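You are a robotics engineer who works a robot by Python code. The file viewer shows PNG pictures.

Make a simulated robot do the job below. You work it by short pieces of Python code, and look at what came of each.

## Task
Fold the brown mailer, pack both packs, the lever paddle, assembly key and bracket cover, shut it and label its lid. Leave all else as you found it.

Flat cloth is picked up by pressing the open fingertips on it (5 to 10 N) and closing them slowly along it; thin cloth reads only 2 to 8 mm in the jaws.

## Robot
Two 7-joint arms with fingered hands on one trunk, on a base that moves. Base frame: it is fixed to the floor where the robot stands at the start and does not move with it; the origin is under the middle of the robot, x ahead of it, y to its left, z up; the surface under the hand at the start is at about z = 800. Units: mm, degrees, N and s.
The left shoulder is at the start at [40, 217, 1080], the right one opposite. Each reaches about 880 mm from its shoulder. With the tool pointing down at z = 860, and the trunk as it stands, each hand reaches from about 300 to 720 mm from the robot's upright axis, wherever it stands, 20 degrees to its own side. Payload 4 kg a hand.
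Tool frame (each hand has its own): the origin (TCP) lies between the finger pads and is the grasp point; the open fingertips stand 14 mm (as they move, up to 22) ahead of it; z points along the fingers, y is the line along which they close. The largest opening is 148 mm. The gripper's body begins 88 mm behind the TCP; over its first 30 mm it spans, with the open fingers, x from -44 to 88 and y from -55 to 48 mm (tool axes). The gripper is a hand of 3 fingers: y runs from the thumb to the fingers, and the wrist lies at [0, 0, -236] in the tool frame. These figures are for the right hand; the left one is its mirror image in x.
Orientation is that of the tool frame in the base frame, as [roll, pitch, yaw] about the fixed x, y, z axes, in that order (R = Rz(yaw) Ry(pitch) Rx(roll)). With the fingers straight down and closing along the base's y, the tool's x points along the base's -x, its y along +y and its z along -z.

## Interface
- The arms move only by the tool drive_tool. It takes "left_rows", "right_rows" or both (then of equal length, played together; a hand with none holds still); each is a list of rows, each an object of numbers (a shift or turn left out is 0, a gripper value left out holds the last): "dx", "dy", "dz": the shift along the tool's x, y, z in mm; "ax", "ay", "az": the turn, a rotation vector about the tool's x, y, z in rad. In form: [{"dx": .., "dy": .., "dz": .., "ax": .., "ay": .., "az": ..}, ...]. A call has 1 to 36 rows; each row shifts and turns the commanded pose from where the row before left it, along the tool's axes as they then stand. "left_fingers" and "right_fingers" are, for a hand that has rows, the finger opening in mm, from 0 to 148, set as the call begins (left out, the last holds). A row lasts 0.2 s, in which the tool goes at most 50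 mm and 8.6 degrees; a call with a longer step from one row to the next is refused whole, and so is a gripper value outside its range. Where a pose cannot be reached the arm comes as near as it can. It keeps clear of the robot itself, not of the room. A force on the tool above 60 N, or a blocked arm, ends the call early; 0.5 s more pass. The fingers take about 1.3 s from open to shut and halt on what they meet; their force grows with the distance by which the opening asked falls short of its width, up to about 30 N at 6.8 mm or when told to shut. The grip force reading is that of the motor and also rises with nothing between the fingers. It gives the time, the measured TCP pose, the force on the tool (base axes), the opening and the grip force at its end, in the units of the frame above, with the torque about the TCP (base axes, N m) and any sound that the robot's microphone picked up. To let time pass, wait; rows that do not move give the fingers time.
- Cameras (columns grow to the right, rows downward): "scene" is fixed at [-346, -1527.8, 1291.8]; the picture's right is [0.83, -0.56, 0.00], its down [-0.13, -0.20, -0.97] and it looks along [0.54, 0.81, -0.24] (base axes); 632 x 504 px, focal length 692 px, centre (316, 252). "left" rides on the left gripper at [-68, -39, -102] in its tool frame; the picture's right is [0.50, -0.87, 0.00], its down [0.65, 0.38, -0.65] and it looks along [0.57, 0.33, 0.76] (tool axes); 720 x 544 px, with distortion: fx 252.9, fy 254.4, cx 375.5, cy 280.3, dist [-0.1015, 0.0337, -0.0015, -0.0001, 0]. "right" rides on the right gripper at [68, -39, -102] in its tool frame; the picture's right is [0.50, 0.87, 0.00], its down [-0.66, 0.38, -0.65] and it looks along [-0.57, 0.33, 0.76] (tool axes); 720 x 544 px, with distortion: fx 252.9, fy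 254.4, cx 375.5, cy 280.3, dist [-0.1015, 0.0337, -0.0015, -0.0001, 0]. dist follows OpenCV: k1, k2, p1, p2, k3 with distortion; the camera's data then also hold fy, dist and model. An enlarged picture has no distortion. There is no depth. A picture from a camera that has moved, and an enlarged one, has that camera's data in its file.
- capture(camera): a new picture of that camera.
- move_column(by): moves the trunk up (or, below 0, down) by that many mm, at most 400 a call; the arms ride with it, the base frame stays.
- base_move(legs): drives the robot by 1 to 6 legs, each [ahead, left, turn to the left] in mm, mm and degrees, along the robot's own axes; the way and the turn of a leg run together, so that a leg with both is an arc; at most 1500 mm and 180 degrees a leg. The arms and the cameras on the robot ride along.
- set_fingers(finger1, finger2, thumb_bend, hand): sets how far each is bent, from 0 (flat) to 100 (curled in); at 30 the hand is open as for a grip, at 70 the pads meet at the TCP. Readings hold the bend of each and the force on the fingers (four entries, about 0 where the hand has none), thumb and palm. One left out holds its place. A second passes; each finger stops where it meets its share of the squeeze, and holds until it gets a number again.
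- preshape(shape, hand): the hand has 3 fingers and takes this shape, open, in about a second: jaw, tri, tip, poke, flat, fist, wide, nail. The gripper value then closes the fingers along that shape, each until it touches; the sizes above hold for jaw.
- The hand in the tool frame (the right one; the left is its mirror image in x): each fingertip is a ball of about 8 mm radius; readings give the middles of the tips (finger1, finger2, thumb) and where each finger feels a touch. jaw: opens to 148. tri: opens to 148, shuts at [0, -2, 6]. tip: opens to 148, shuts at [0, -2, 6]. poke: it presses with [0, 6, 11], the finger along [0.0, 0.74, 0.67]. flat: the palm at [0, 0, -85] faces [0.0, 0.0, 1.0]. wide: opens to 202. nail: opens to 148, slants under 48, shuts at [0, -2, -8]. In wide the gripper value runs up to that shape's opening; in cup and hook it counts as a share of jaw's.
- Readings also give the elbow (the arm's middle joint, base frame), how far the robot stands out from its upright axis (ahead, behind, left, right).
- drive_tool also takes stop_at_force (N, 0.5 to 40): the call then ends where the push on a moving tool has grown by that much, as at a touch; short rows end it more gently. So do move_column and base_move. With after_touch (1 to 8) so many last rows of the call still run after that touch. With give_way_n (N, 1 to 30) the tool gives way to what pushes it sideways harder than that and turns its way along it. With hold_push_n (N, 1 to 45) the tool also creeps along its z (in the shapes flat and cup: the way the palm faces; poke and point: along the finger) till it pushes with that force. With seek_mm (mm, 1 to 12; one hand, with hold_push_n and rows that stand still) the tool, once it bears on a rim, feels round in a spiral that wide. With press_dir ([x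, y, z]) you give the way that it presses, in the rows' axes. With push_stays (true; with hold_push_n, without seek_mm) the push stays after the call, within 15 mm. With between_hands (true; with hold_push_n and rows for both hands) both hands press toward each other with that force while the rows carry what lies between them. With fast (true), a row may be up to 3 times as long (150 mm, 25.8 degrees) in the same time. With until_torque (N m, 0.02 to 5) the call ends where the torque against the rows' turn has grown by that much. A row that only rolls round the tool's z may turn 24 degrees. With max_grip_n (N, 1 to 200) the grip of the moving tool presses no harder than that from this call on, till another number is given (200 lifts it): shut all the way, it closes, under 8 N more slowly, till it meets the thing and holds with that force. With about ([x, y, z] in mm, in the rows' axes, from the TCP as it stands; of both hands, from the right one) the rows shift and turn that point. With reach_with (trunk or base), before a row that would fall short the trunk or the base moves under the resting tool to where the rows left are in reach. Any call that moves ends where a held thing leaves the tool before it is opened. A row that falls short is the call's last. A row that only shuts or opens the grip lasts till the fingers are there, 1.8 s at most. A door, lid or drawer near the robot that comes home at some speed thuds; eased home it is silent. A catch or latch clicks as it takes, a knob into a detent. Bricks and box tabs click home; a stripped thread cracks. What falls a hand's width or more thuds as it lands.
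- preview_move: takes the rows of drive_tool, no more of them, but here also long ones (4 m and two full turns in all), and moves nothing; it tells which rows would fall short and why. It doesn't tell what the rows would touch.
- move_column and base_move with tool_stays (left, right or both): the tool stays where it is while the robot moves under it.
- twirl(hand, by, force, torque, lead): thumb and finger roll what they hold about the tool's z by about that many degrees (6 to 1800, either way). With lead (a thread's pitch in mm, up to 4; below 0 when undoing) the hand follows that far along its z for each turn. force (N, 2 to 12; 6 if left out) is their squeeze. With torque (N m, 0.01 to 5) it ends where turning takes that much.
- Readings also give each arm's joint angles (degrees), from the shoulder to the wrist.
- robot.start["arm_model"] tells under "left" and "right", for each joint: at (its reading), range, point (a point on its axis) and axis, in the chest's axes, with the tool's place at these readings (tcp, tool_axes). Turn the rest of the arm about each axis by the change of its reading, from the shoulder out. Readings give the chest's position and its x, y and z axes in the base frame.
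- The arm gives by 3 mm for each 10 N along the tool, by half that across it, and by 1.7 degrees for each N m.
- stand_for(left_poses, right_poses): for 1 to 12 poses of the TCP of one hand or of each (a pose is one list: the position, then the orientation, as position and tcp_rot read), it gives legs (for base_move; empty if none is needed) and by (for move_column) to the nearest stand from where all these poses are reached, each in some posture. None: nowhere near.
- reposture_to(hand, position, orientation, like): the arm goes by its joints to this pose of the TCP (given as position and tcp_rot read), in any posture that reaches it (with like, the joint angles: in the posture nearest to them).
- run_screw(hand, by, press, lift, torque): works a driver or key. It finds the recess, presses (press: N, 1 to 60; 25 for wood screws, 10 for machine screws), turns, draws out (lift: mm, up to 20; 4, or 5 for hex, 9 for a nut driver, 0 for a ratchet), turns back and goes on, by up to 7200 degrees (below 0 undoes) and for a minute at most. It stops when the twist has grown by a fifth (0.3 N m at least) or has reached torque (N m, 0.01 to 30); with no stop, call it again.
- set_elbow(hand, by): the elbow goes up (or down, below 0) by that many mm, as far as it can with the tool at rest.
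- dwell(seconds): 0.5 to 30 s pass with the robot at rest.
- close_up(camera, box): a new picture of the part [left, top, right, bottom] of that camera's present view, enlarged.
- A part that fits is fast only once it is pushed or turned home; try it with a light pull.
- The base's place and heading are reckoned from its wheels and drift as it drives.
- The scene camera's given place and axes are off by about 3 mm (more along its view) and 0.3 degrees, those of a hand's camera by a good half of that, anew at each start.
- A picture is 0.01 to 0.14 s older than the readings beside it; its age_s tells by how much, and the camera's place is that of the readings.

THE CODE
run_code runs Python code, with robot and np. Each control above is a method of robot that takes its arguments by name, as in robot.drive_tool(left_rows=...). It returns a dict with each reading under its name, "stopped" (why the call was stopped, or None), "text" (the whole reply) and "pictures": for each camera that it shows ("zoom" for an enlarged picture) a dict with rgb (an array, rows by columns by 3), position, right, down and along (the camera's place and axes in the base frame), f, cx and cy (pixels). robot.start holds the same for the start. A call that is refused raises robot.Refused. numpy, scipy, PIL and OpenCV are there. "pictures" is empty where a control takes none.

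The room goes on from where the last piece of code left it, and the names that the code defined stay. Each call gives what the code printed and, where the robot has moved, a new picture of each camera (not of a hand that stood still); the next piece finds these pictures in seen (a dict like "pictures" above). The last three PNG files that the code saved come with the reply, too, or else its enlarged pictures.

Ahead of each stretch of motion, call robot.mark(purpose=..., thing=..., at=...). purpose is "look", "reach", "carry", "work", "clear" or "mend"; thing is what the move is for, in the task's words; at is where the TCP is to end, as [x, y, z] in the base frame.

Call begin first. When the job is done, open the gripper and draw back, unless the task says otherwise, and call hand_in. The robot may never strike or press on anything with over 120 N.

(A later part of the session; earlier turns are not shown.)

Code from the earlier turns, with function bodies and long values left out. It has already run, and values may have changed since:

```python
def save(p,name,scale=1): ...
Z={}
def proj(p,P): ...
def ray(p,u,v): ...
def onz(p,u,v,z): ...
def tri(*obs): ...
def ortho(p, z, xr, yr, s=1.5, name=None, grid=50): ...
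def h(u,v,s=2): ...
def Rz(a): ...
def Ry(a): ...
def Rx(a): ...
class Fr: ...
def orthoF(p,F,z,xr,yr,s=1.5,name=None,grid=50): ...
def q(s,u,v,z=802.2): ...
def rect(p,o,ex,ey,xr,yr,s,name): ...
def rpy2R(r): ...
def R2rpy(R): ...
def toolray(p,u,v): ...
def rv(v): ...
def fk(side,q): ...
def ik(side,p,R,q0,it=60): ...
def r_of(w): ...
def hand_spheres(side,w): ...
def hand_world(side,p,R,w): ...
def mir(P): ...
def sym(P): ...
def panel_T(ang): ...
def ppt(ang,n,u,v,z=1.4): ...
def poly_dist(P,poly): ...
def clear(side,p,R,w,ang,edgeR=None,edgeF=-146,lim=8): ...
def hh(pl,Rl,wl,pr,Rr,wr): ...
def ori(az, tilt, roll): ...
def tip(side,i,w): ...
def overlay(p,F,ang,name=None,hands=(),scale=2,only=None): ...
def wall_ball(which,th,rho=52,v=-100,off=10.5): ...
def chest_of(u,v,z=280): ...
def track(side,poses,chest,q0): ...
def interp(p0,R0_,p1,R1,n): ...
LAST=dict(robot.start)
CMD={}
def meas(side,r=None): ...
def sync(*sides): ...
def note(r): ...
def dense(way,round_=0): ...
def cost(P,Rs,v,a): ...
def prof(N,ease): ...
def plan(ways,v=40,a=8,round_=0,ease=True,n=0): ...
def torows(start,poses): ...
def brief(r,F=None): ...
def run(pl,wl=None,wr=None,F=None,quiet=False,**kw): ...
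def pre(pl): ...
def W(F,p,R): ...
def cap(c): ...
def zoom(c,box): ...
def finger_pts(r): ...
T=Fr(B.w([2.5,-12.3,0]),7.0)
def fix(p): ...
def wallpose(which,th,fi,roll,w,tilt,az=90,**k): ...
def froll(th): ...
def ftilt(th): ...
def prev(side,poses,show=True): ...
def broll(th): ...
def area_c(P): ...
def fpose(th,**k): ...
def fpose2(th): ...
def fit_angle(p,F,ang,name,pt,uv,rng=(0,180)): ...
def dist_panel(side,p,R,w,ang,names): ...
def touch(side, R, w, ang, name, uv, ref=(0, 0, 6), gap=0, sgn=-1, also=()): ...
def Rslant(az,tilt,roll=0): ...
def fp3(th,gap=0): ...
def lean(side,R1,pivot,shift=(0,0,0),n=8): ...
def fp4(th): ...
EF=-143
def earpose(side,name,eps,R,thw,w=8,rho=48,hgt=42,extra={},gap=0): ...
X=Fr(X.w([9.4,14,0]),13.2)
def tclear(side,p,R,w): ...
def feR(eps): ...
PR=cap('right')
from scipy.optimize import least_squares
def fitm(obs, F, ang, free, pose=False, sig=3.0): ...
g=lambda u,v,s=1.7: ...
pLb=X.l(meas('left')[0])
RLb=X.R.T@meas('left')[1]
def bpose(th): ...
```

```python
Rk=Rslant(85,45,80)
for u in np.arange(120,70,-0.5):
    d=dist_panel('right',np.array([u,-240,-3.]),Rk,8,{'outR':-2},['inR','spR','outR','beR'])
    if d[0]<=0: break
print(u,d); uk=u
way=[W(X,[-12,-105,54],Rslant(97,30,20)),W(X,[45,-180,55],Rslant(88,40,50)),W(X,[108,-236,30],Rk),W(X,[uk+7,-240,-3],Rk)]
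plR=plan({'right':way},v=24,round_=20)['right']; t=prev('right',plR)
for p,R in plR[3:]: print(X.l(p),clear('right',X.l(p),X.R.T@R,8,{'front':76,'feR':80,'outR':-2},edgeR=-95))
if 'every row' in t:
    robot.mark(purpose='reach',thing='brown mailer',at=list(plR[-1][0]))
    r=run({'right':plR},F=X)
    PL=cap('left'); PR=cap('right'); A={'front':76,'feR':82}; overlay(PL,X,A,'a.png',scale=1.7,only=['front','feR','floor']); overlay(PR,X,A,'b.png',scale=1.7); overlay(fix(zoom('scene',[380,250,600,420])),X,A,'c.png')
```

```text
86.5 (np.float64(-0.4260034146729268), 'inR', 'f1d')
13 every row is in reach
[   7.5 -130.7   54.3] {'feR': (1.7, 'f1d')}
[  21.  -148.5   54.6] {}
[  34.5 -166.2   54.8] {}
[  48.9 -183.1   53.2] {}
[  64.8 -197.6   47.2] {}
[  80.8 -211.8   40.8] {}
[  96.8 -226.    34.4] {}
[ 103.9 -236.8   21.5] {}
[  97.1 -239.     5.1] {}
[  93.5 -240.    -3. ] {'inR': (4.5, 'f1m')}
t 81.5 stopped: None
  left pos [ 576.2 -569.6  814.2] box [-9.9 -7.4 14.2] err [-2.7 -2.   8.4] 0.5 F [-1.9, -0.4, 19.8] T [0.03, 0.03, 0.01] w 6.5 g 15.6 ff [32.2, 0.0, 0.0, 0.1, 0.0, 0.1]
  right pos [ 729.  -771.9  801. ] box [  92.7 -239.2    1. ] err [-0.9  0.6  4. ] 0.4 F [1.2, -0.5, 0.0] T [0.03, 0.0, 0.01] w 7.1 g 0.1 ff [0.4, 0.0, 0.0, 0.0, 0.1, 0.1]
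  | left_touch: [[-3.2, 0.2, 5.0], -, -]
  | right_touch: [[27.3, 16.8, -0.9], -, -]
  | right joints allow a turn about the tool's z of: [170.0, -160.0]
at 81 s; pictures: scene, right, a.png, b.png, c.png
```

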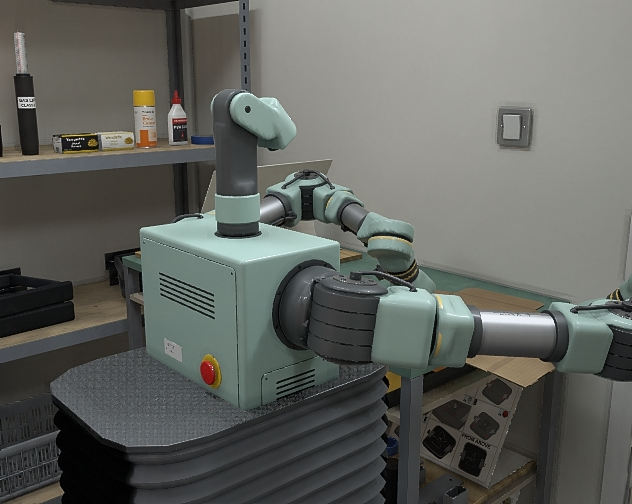

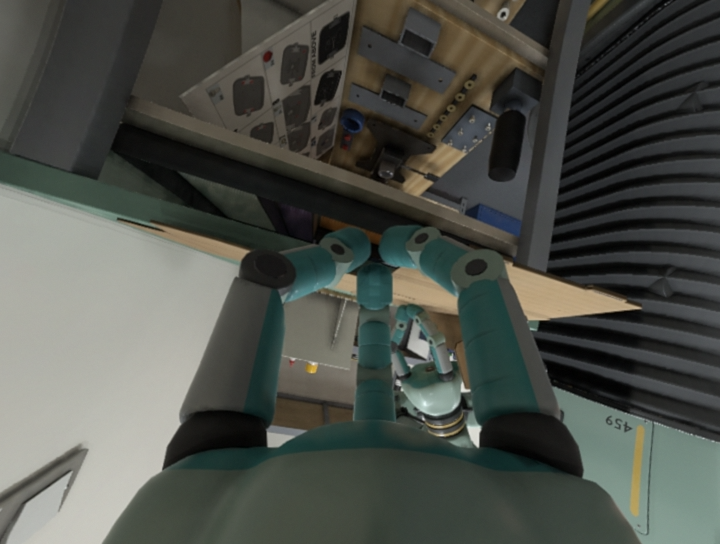

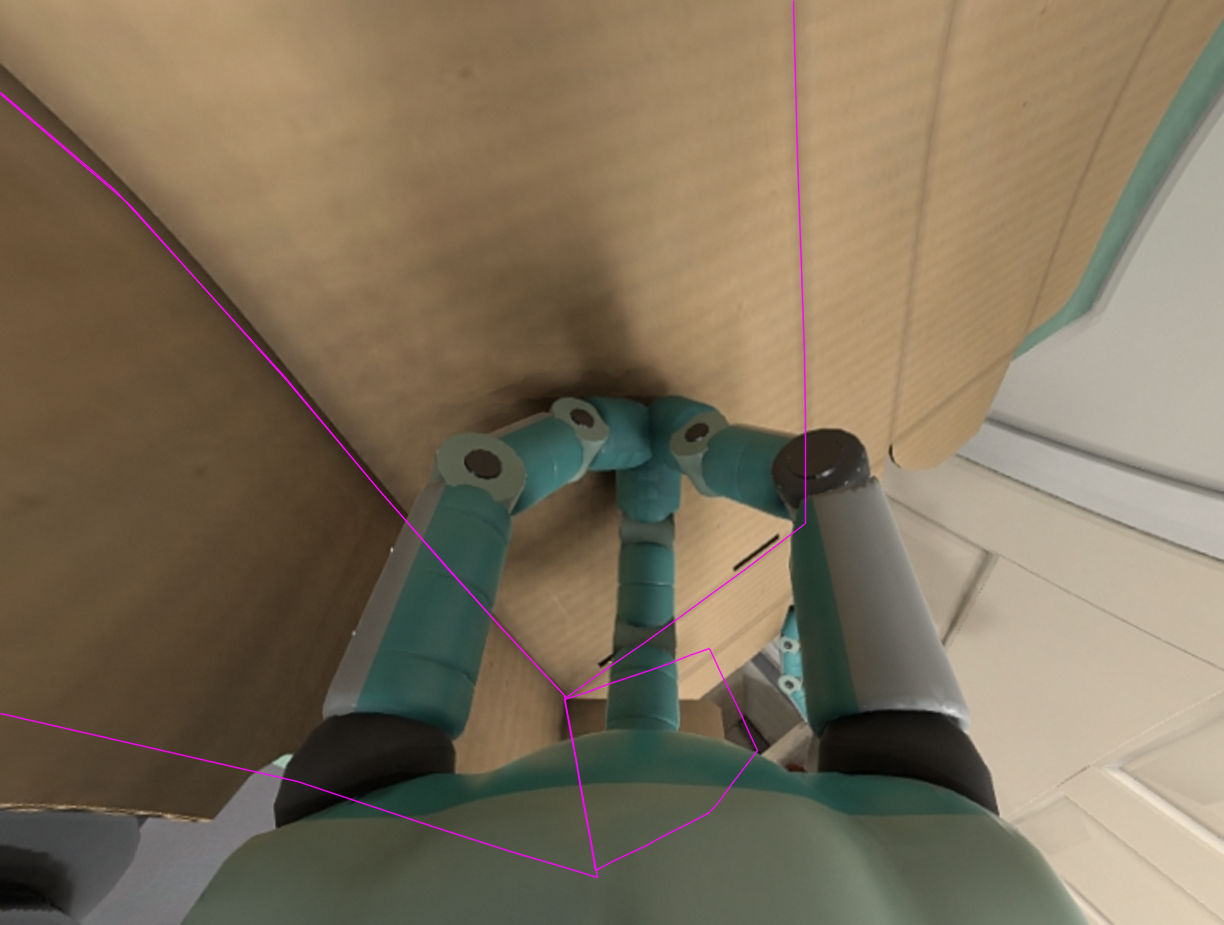

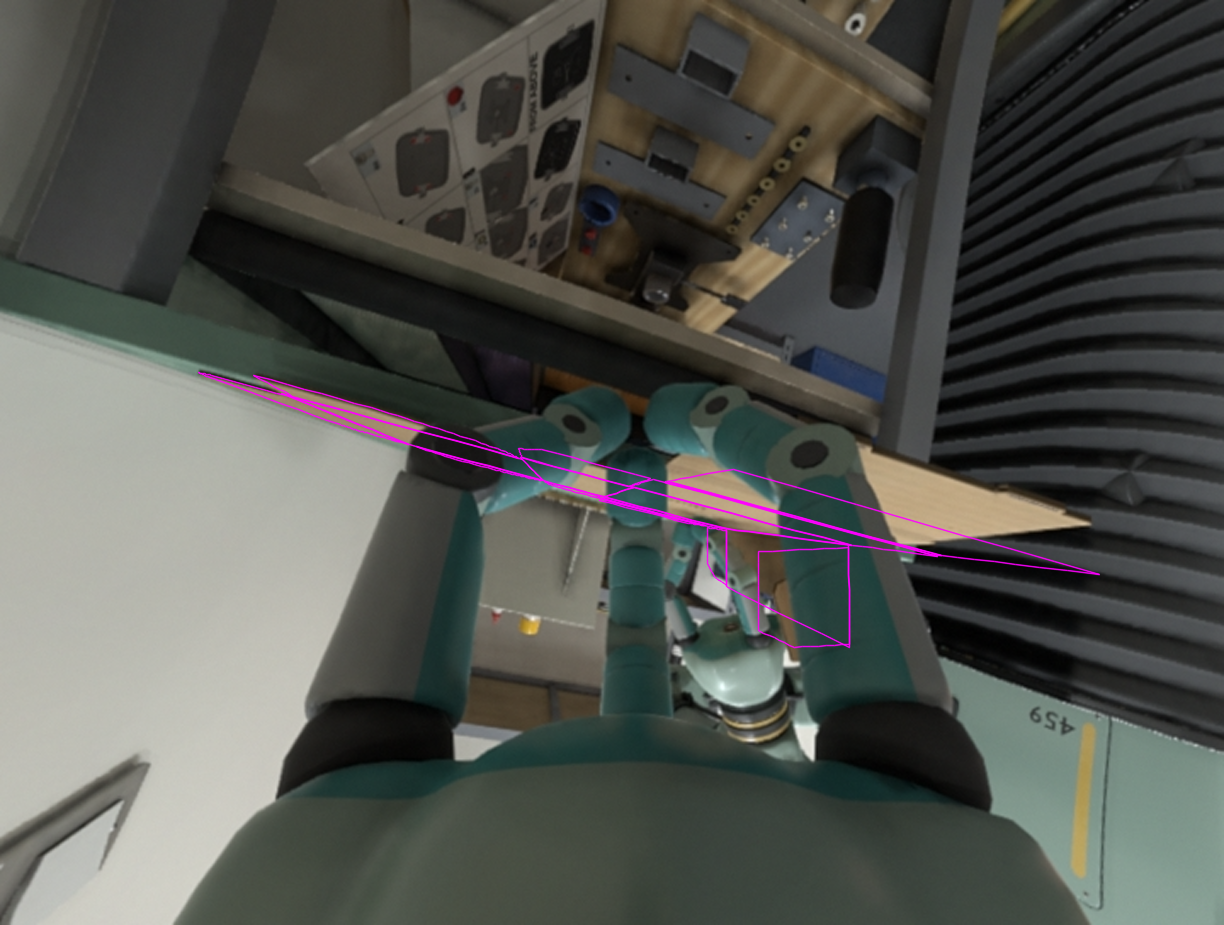

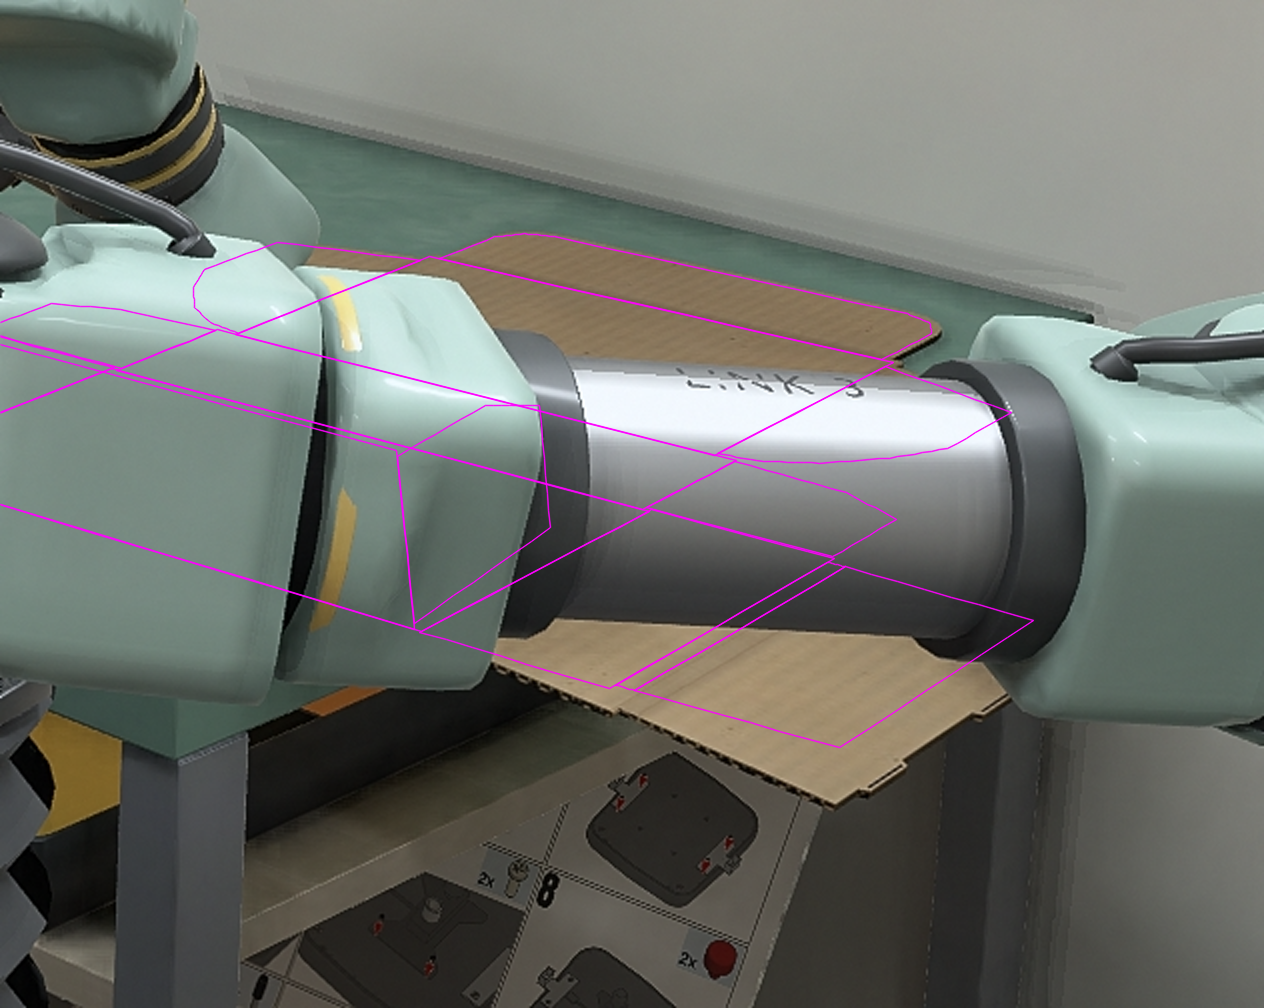

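```python
zl=zoom('left',[300,370,480,480]); save(zl,'a.png',1.7)
A,_=fitm([(PL,'front','l',((-141,-112.5),(-141,112.5)),g(100,812)),(PL,'front','p',(-141,10),g(213,820)),(PL,'feR','l',((-76,-112.5),(-76,-182)),g(700,700)),(PL,'feR','l',((-123,-182),(-76,-182)),g(724,735))],X,{'front':65,'feR':60},['front','feR'])
Rr,pr=meas('right')[1],meas('right')[0]
for name,ang,pts,off in [('f1',30,[(716,405),(810,454)],-9),('th',-90,[(573,424),(456,455)],9)]:
    er=np.array([np.cos(np.radians(ang)),np.sin(np.radians(ang)),0]); et=np.array([-er[1],er[0],0])
    for (u,v) in pts:
        o,d=toolray(PR,*g(u,v))
        for k in (0.8,1.0,1.2):
            t=(off*k-o@et)/(d@et); X_=o+t*d; print(name,k,round(X_@er,1),round(X_[2],1),end=' | ')
        print()
print(LAST['right_fingertips'])
```

```text
{'front': 59.5, 'feR': 73.4}  rms 0.37
f1 0.8 27.9 -7.1 | f1 1.0 28.2 -10.0 | f1 1.2 28.6 -12.8 | 
f1 0.8 43.2 -37.3 | f1 1.0 43.1 -39.2 | f1 1.2 43.0 -41.2 | 
th 0.8 22.5 -11.9 | th 1.0 22.9 -14.5 | th 1.2 23.4 -17.2 | 
th 0.8 43.9 -38.2 | th 1.0 43.7 -40.1 | th 1.2 43.6 -42.0 | 
[[10.9, 6.2, 5.0], [-11.4, 6.6, 5.5], [-0.7, -11.7, 5.9]]
at 81 s; pictures: a.png
```

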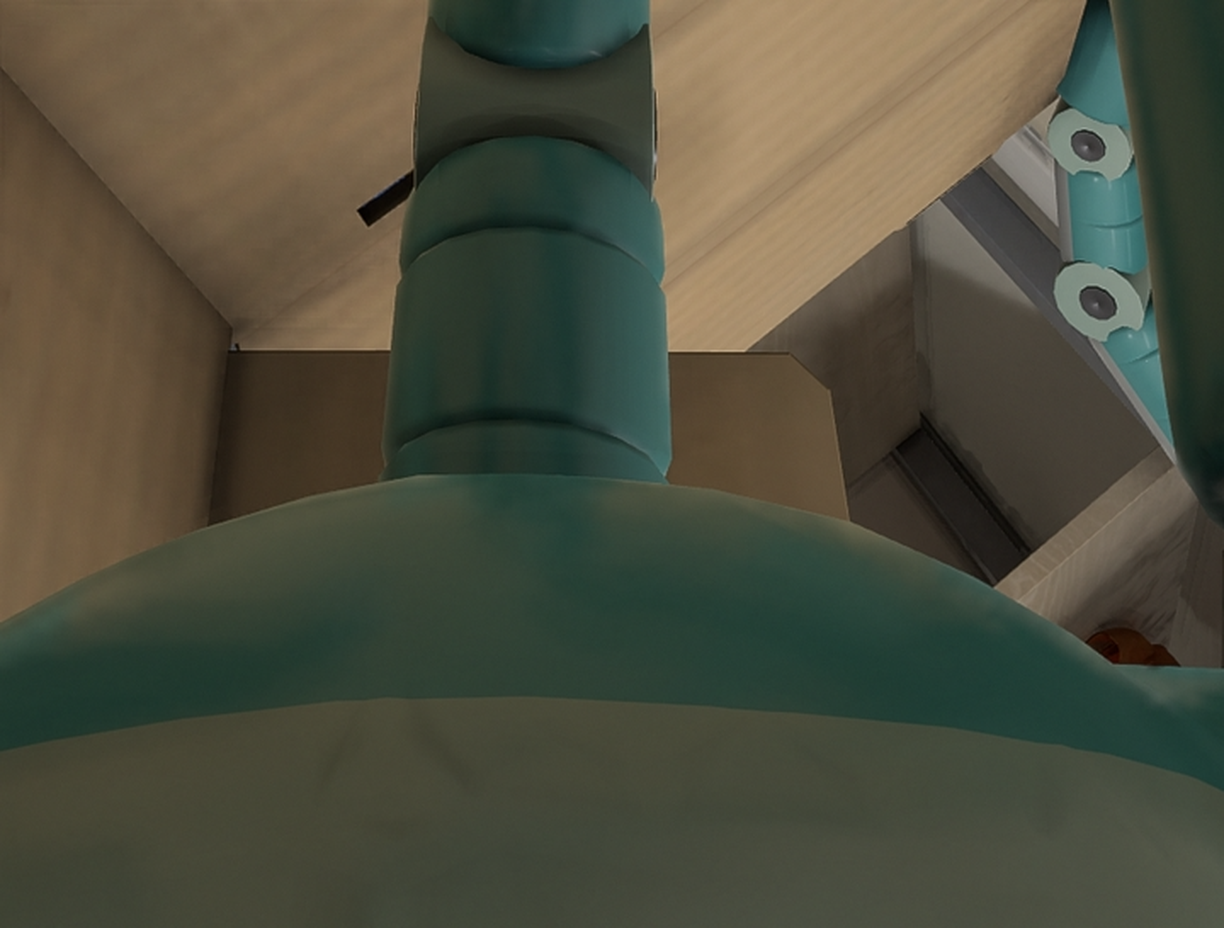

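```python
def finger_pts(r):
    b=np.array([38.,-90]); r3=max(r-1+2*(r<78),0.6*r+16); z3=6-np.sqrt(22**2-(r3-r)**2); j3=np.array([r3,z3]); L1,L2=51.5,34
    d=j3-b; D=min(np.linalg.norm(d),L1+L2-0.2); a=np.arctan2(d[0],d[1]); be=np.arccos((L1*L1+D*D-L2*L2)/(2*L1*D))
    j2=b+L1*np.array([np.sin(a+be),np.cos(a+be)])
    return [b,j2,j3,np.array([r,6.])]
print([np.round(finger_pts(r)[1:3]).tolist() for r in (8,12,35,58,73,82)])
Xn=Fr(T.w([-42,-213,0]),13.2)
pL,RL=CMD['left']; dL=Xn.o-X.o; dL=dL*(1+4/np.linalg.norm(dL))
Rw=Rslant(68,90,108); pw=np.array([150,-222,-78.])
pl=plan({'left':[(pL+dL*0.1+[0,0,2.5],RL),(pL+dL+[0,0,2.5],RL)],'right':[W(X,[104,-250,5],Rslant(83,50,83)),W(Xn,[150,-238,-35],Rslant(72,72,100)),W(Xn,pw,Rw)]},round_=10,n=14)
def bpose(th):
    R=Rslant(np.interp(th,[0,40,90],[75,82,88]),np.interp(th,[0,60,140],[90,90,80]),np.interp(th,[0,30,90,140],[108,120,172,185]))
    v=np.interp(th,[0,75,105],[-102,-99,-50])
    return wall_ball('back',th,rho=np.interp(th,[0,60,100],[50,52,55]),v=v)-R@tip('right',1,130),R
t=prev('right',pl['right']+[W(Xn,*bpose(th)) for th in (-15,0,20,35,50,70,90,110,138)]); t2=prev('left',pl['left'])
print(clear('right',pw,Rw,130,{},lim=20),tclear('right',*W(Xn,*bpose(-10)),130),tclear('right',*W(Xn,*bpose(20)),130))
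if 'every row' in t and 'every row' in t2:
    robot.mark(purpose='carry',thing='brown mailer',at=list(pl['left'][-1][0]))
    r=run(pl,F=Xn)
    PL=cap('left'); A={'front':62,'feR':73}; overlay(PL,Xn,A,'a.png',scale=1.7); Z['g1']=zoom('left',[200,0,720,440]); orthoF(Z['g1'],Xn,2.8,(-100,350),(-280,160),2.2,'b.png')
```

```text
[[[42.0, -39.0], [21.0, -12.0]], [[45.0, -39.0], [23.0, -13.0]], [[58.0, -43.0], [37.0, -16.0]], [[69.0, -49.0], [59.0, -16.0]], [[70.0, -50.0], [74.0, -16.0]], [[66.0, -47.0], [81.0, -16.0]]]
23 every row is in reach
14 every row is in reach
{'table': (-55.0, 'wrist')} None None
t 85.7 stopped: None
  left pos [ 523.8 -603.1  812.3] box [-10.6  -7.3  12.3] err [-0.1  0.1  4. ] 0.6 F [3.1, 1.3, 12.6] T [0.07, -0.03, -0.01] w 6.4 g 15.9 ff [0.0, 0.0, 0.0, 0.0, 0.0, 0.1]
  right pos [ 728.7 -777.9  725. ] box [ 148.9 -224.3  -75. ] err [-0.5 -2.5  3. ] 0.4 F [-0.9, 0.5, -0.7] T [0.01, 0.01, 0.06] w 7.4 g 0.1 ff [0.0, 0.0, 0.1, 0.0, 0.0, 0.0]
  | left joints allow a turn about the tool's z of: [290.0, -80.0]
  | right joints allow a turn about the tool's z of: [260.0, -120.0]
at 86 s; pictures: scene, right, left, a.png, b.png
```

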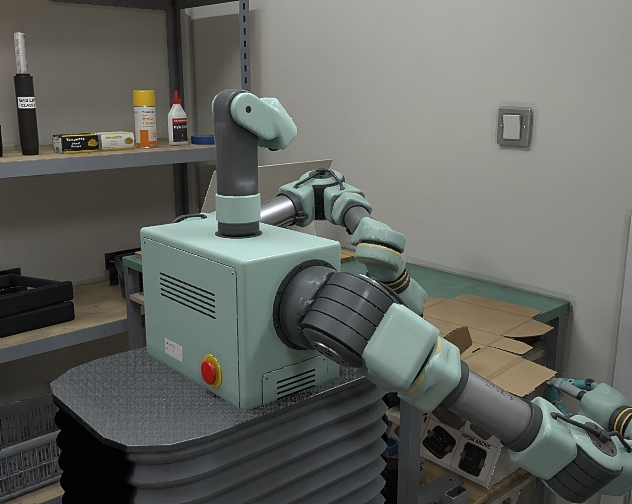

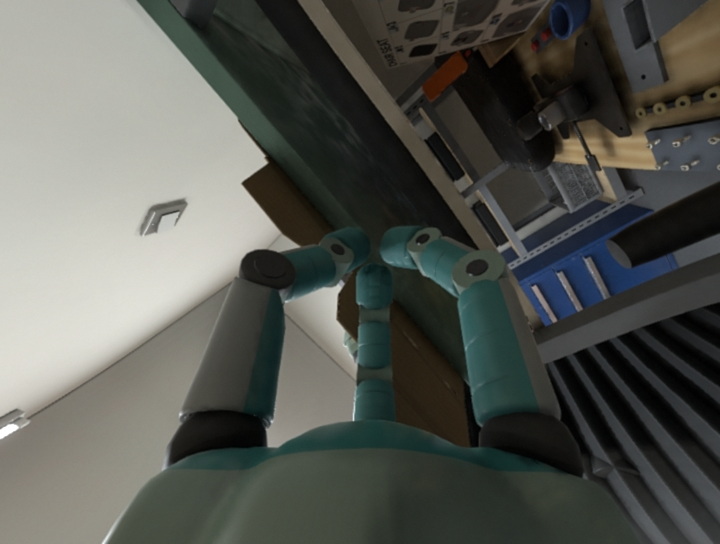

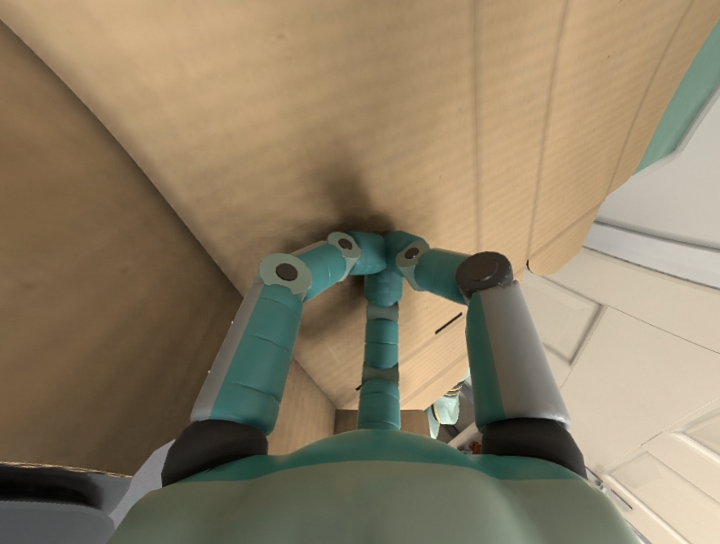

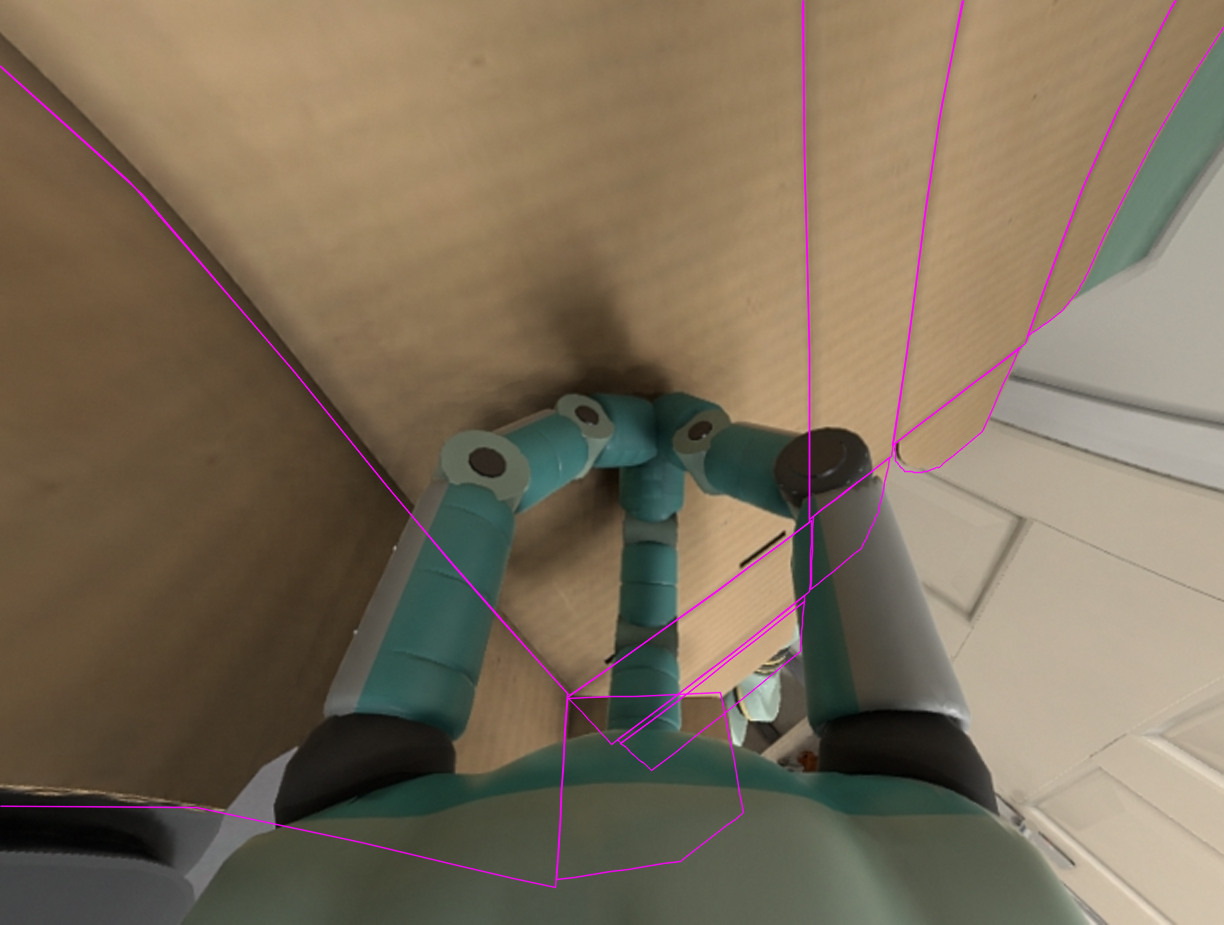

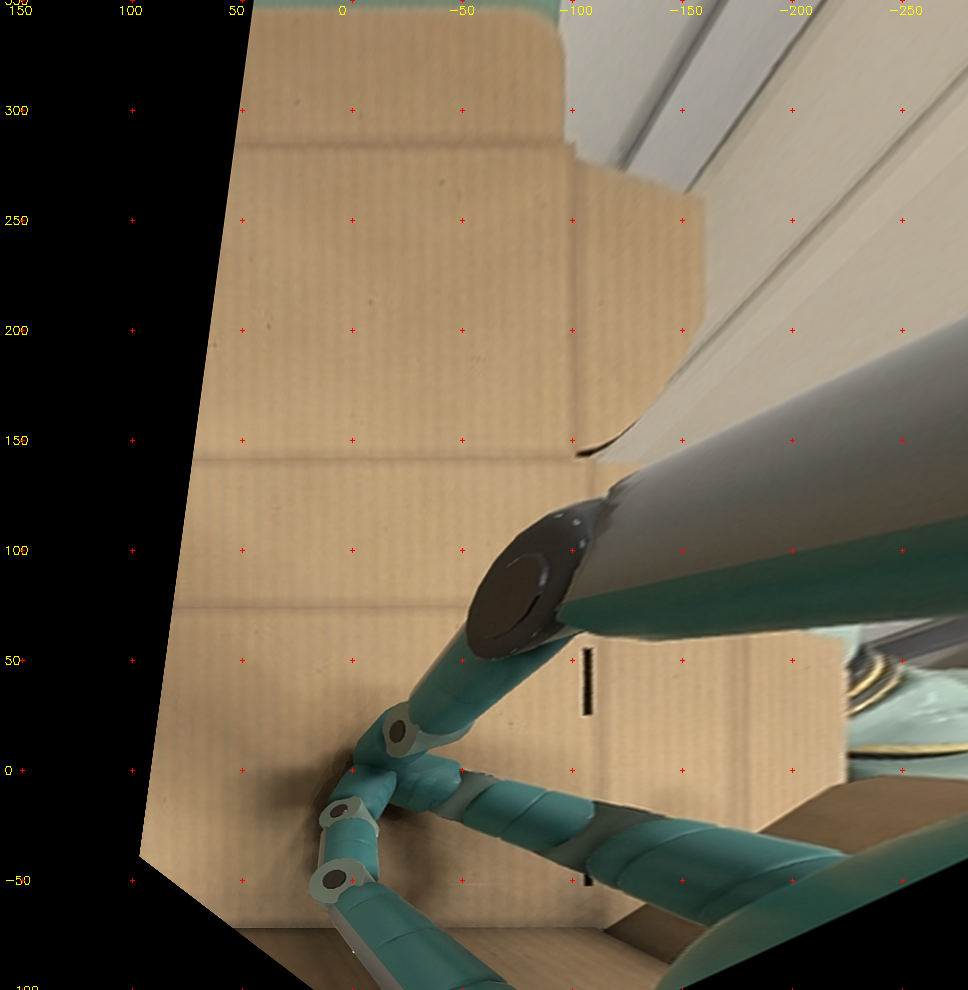

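```python
X=Fr(Xn.w([0.5,2,0]),13.3)
pL,RL=CMD['left']
p15,R15=bpose(-14)
way=[W(X,[160,-170,-74],Rslant(72,90,108)),W(X,p15,R15)]
pl=plan({'right':way,'left':[(pL+X.R@np.array([1.0,0.5,-3.5]),RL)]},v=18,round_=10)
robot.mark(purpose='reach',thing='brown mailer',at=list(pl['right'][-1][0]))
r=run(pl,wr=130,F=X)
if not r['stopped'] and LAST['right_grip_width']>120:
    plR=plan({'right':[W(X,*bpose(th)) for th in range(-10,81,5)]},v=10)['right']; plR+=[plR[-1]]*2
    robot.mark(purpose='work',thing='brown mailer',at=list(plR[-1][0]))
    r=run({'right':plR},F=X)
    PL=cap('left'); A={'front':62,'feR':73,'back':78}; overlay(PL,X,A,'a.png',scale=1.7); overlay(cap('right'),X,A,'b.png',scale=1.7); overlay(fix(zoom('scene',[340,160,620,420])),X,A,'c.png')
```

```text
t 87.9 stopped: None
  left pos [ 523.6 -603.5  812.1] box [-11.4  -9.7  12.1] err [-1.2 -1.1  7.3] 0.6 F [0.5, 3.2, 18.4] T [0.11, -0.03, -0.02] w 6.1 g 13.7 ff [31.3, 0.0, 0.0, 0.0, 0.1, 0.1]
  right pos [ 725.1 -670.   732.5] box [ 169.4 -120.7  -67.5] err [-1.7  0.7  2.2] 0.4 F [0.7, -0.7, 0.5] T [0.02, 0.0, -0.01] w 128.4 g 0.1 ff [0.0, 0.0, 0.0, 0.1, 0.0, 0.1]
  | left_touch: [[-3.7, -2.0, 5.4], -, -]
  | left joints allow a turn about the tool's z of: [280.0, -80.0]
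  | right joints allow a turn about the tool's z of: [260.0, -120.0]
t 92.3 stopped: None
  left pos [ 522.6 -603.9  811.9] box [-12.5  -9.8  11.9] err [-2.2 -1.5  7.1] 0.5 F [-2.2, 0.6, 17.2] T [0.08, 0.02, 0.05] w 6.1 g 15.0 ff [32.9, 0.0, 0.0, 0.1, 0.0, 0.1]
  right pos [ 713.6 -651.6  875.1] box [ 162.4 -100.2   75.1] err [-1.8 -0.6  5.8] 0.4 F [4.0, 0.0, 0.8] T [-0.01, -0.01, 0.13] w 130.5 g 0.1 ff [0.1, 3.1, 0.0, 0.0, 0.0, 0.0]
  | left_touch: [[-2.9, -2.3, 4.6], -, -]
  | right_touch: [-, [-72.8, 38.4, -16.1], -]
  | right joints allow a turn about the tool's z of: [310.0, -80.0]
at 92 s; pictures: scene, right, a.png, b.png, c.png
```

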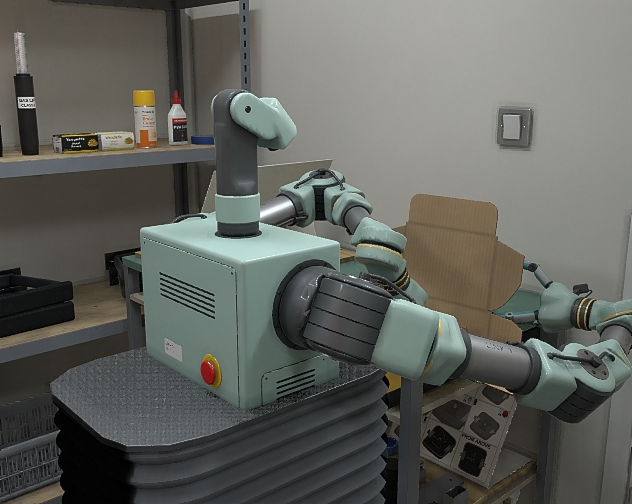

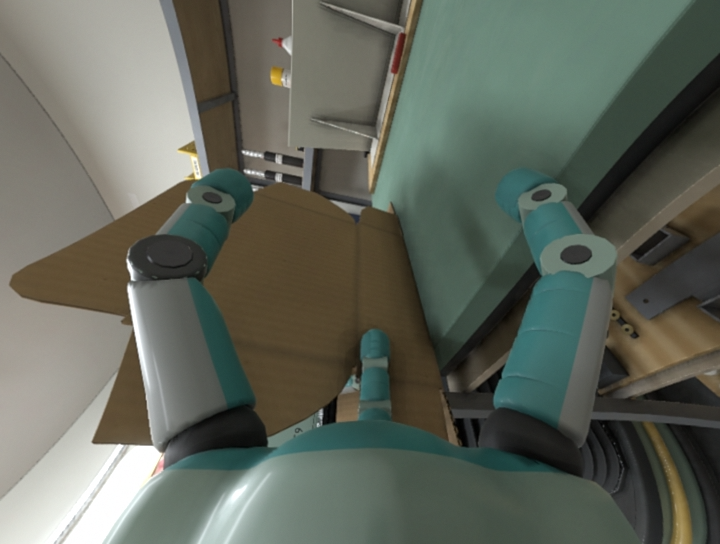

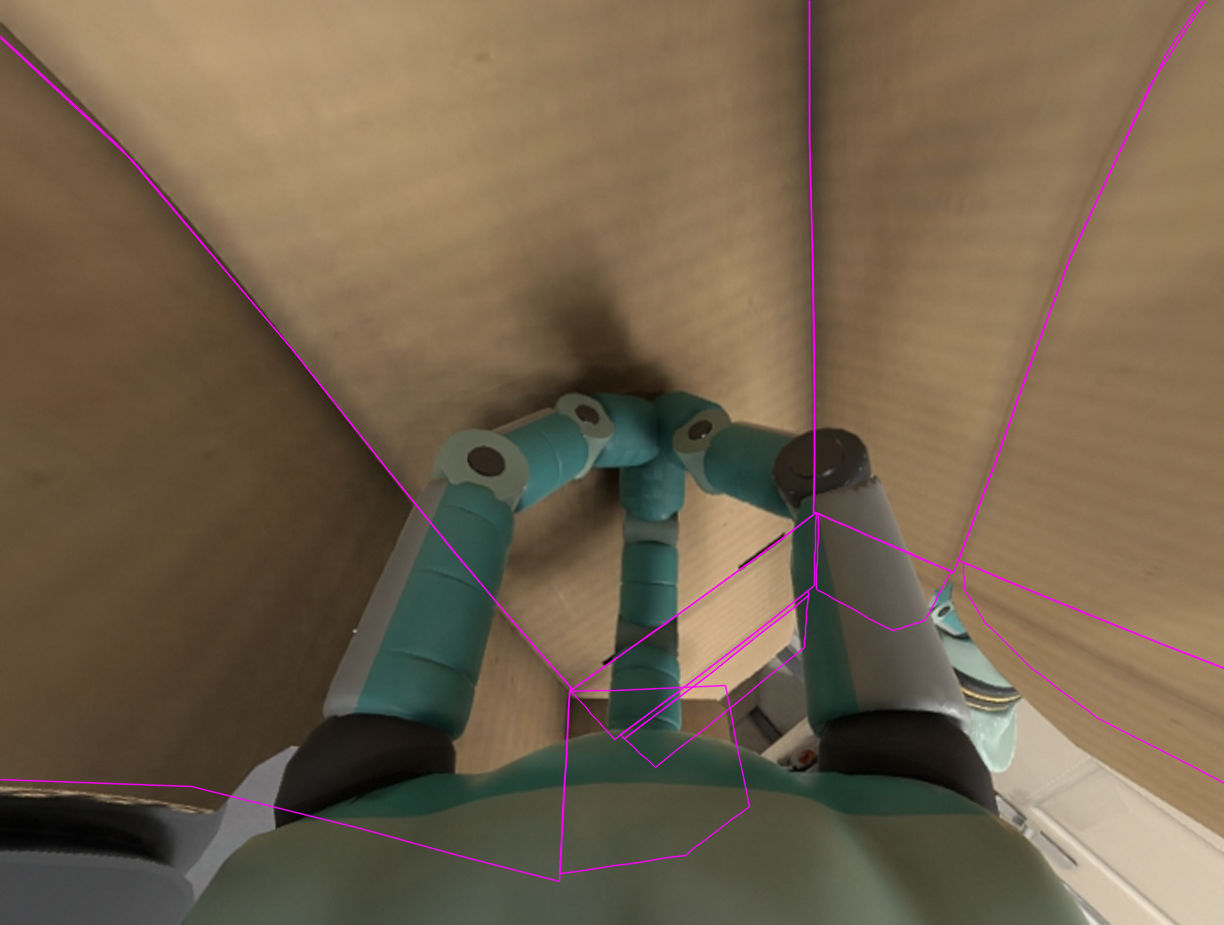

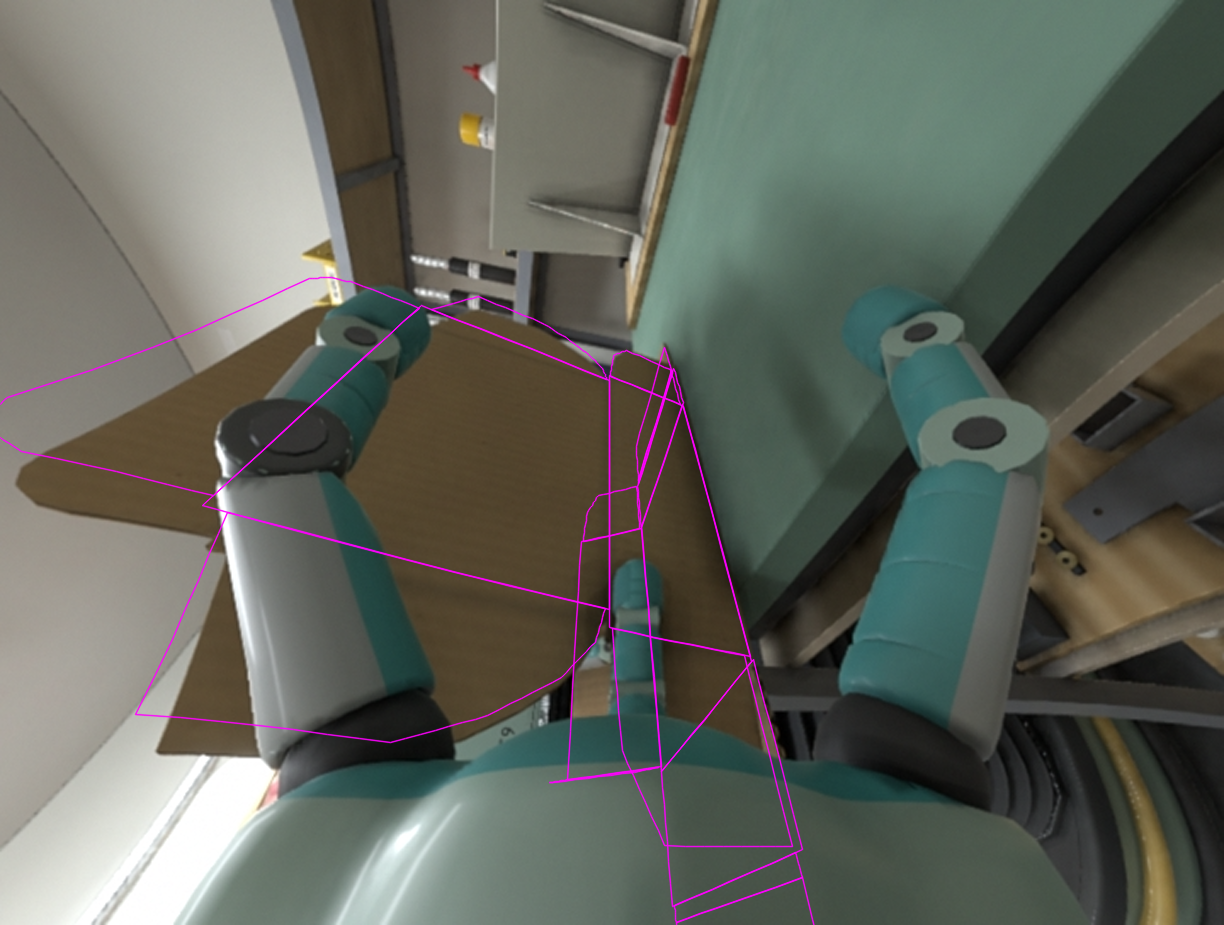

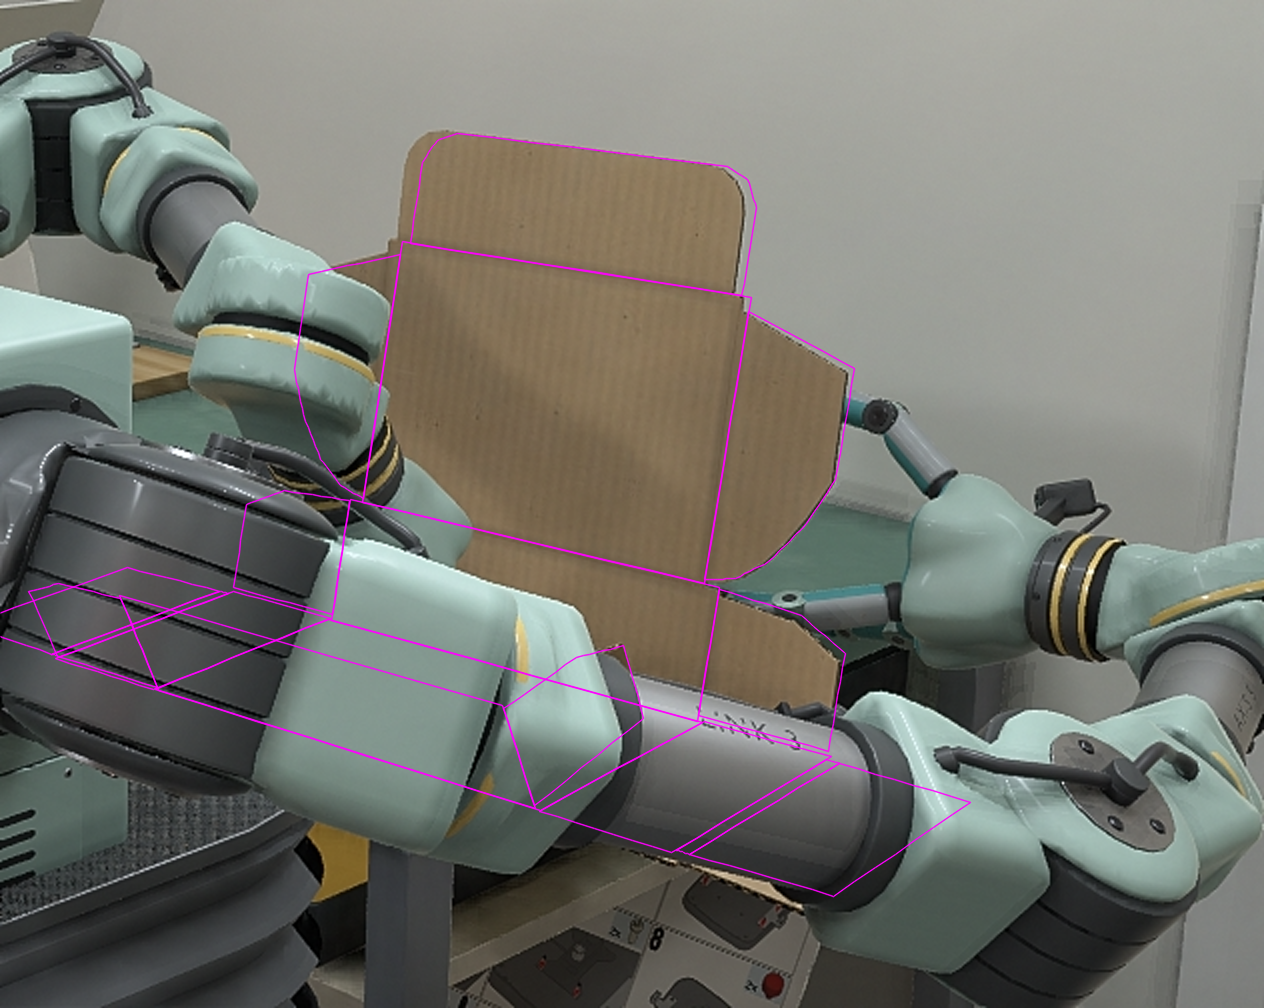

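```python
def resync(*sides):
    for s in sides:
        p,R=meas(s); F_=np.array(LAST[s+'_ft_force']); F_=F_*(np.linalg.norm(F_)>1.5); f=R.T@F_
        CMD[s]=(p-R@(f*np.array([0.17,0.17,0.33])),R)
resync('right')
pL,RL=CMD['left']
plR=plan({'right':[W(X,*bpose(th)) for th in range(85,124,5)]},v=10)['right']; plR+=[plR[-1]]*2
wl=[(pL+[0,0,-2.0],RL)]*len(plR)
robot.mark(purpose='work',thing='brown mailer',at=list(plR[-1][0]))
r=run({'right':plR,'left':wl},F=X)
PL=cap('left'); A={'front':62,'feR':73,'back':116}; overlay(PL,X,A,'a.png',scale=1.7); overlay(cap('right'),X,A,'b.png',scale=1.7); overlay(fix(zoom('scene',[340,160,620,420])),X,A,'c.png')
```

```text
t 95.1 stopped: None
  left pos [ 522.4 -604.   811.8] box [-12.7  -9.9  11.8] err [-2.4 -1.6  9. ] 0.7 F [-2.2, 0.4, 20.5] T [0.12, 0.02, 0.0] w 6.0 g 14.2 ff [34.0, 0.0, 0.1, 0.0, 0.0, 0.1]
  right pos [ 661.8 -615.   892.4] box [120.4 -52.6  92.4] err [1.3 1.1 1.4] 0.5 F [7.2, 0.8, 1.0] T [0.01, -0.17, 0.22] w 128.8 g 0.0 ff [0.1, 7.3, 0.0, 0.0, 0.0, 0.0]
  | left_touch: [[-4.1, -1.6, 5.1], -, -]
  | right_touch: [-, [-71.2, 40.8, -14.2], -]
  | left joints allow a turn about the tool's z of: [270.0, -80.0]
  | right joints allow a turn about the tool's z of: [320.0, -80.0]
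at 95 s; pictures: scene, right, a.png, b.png, c.png
```

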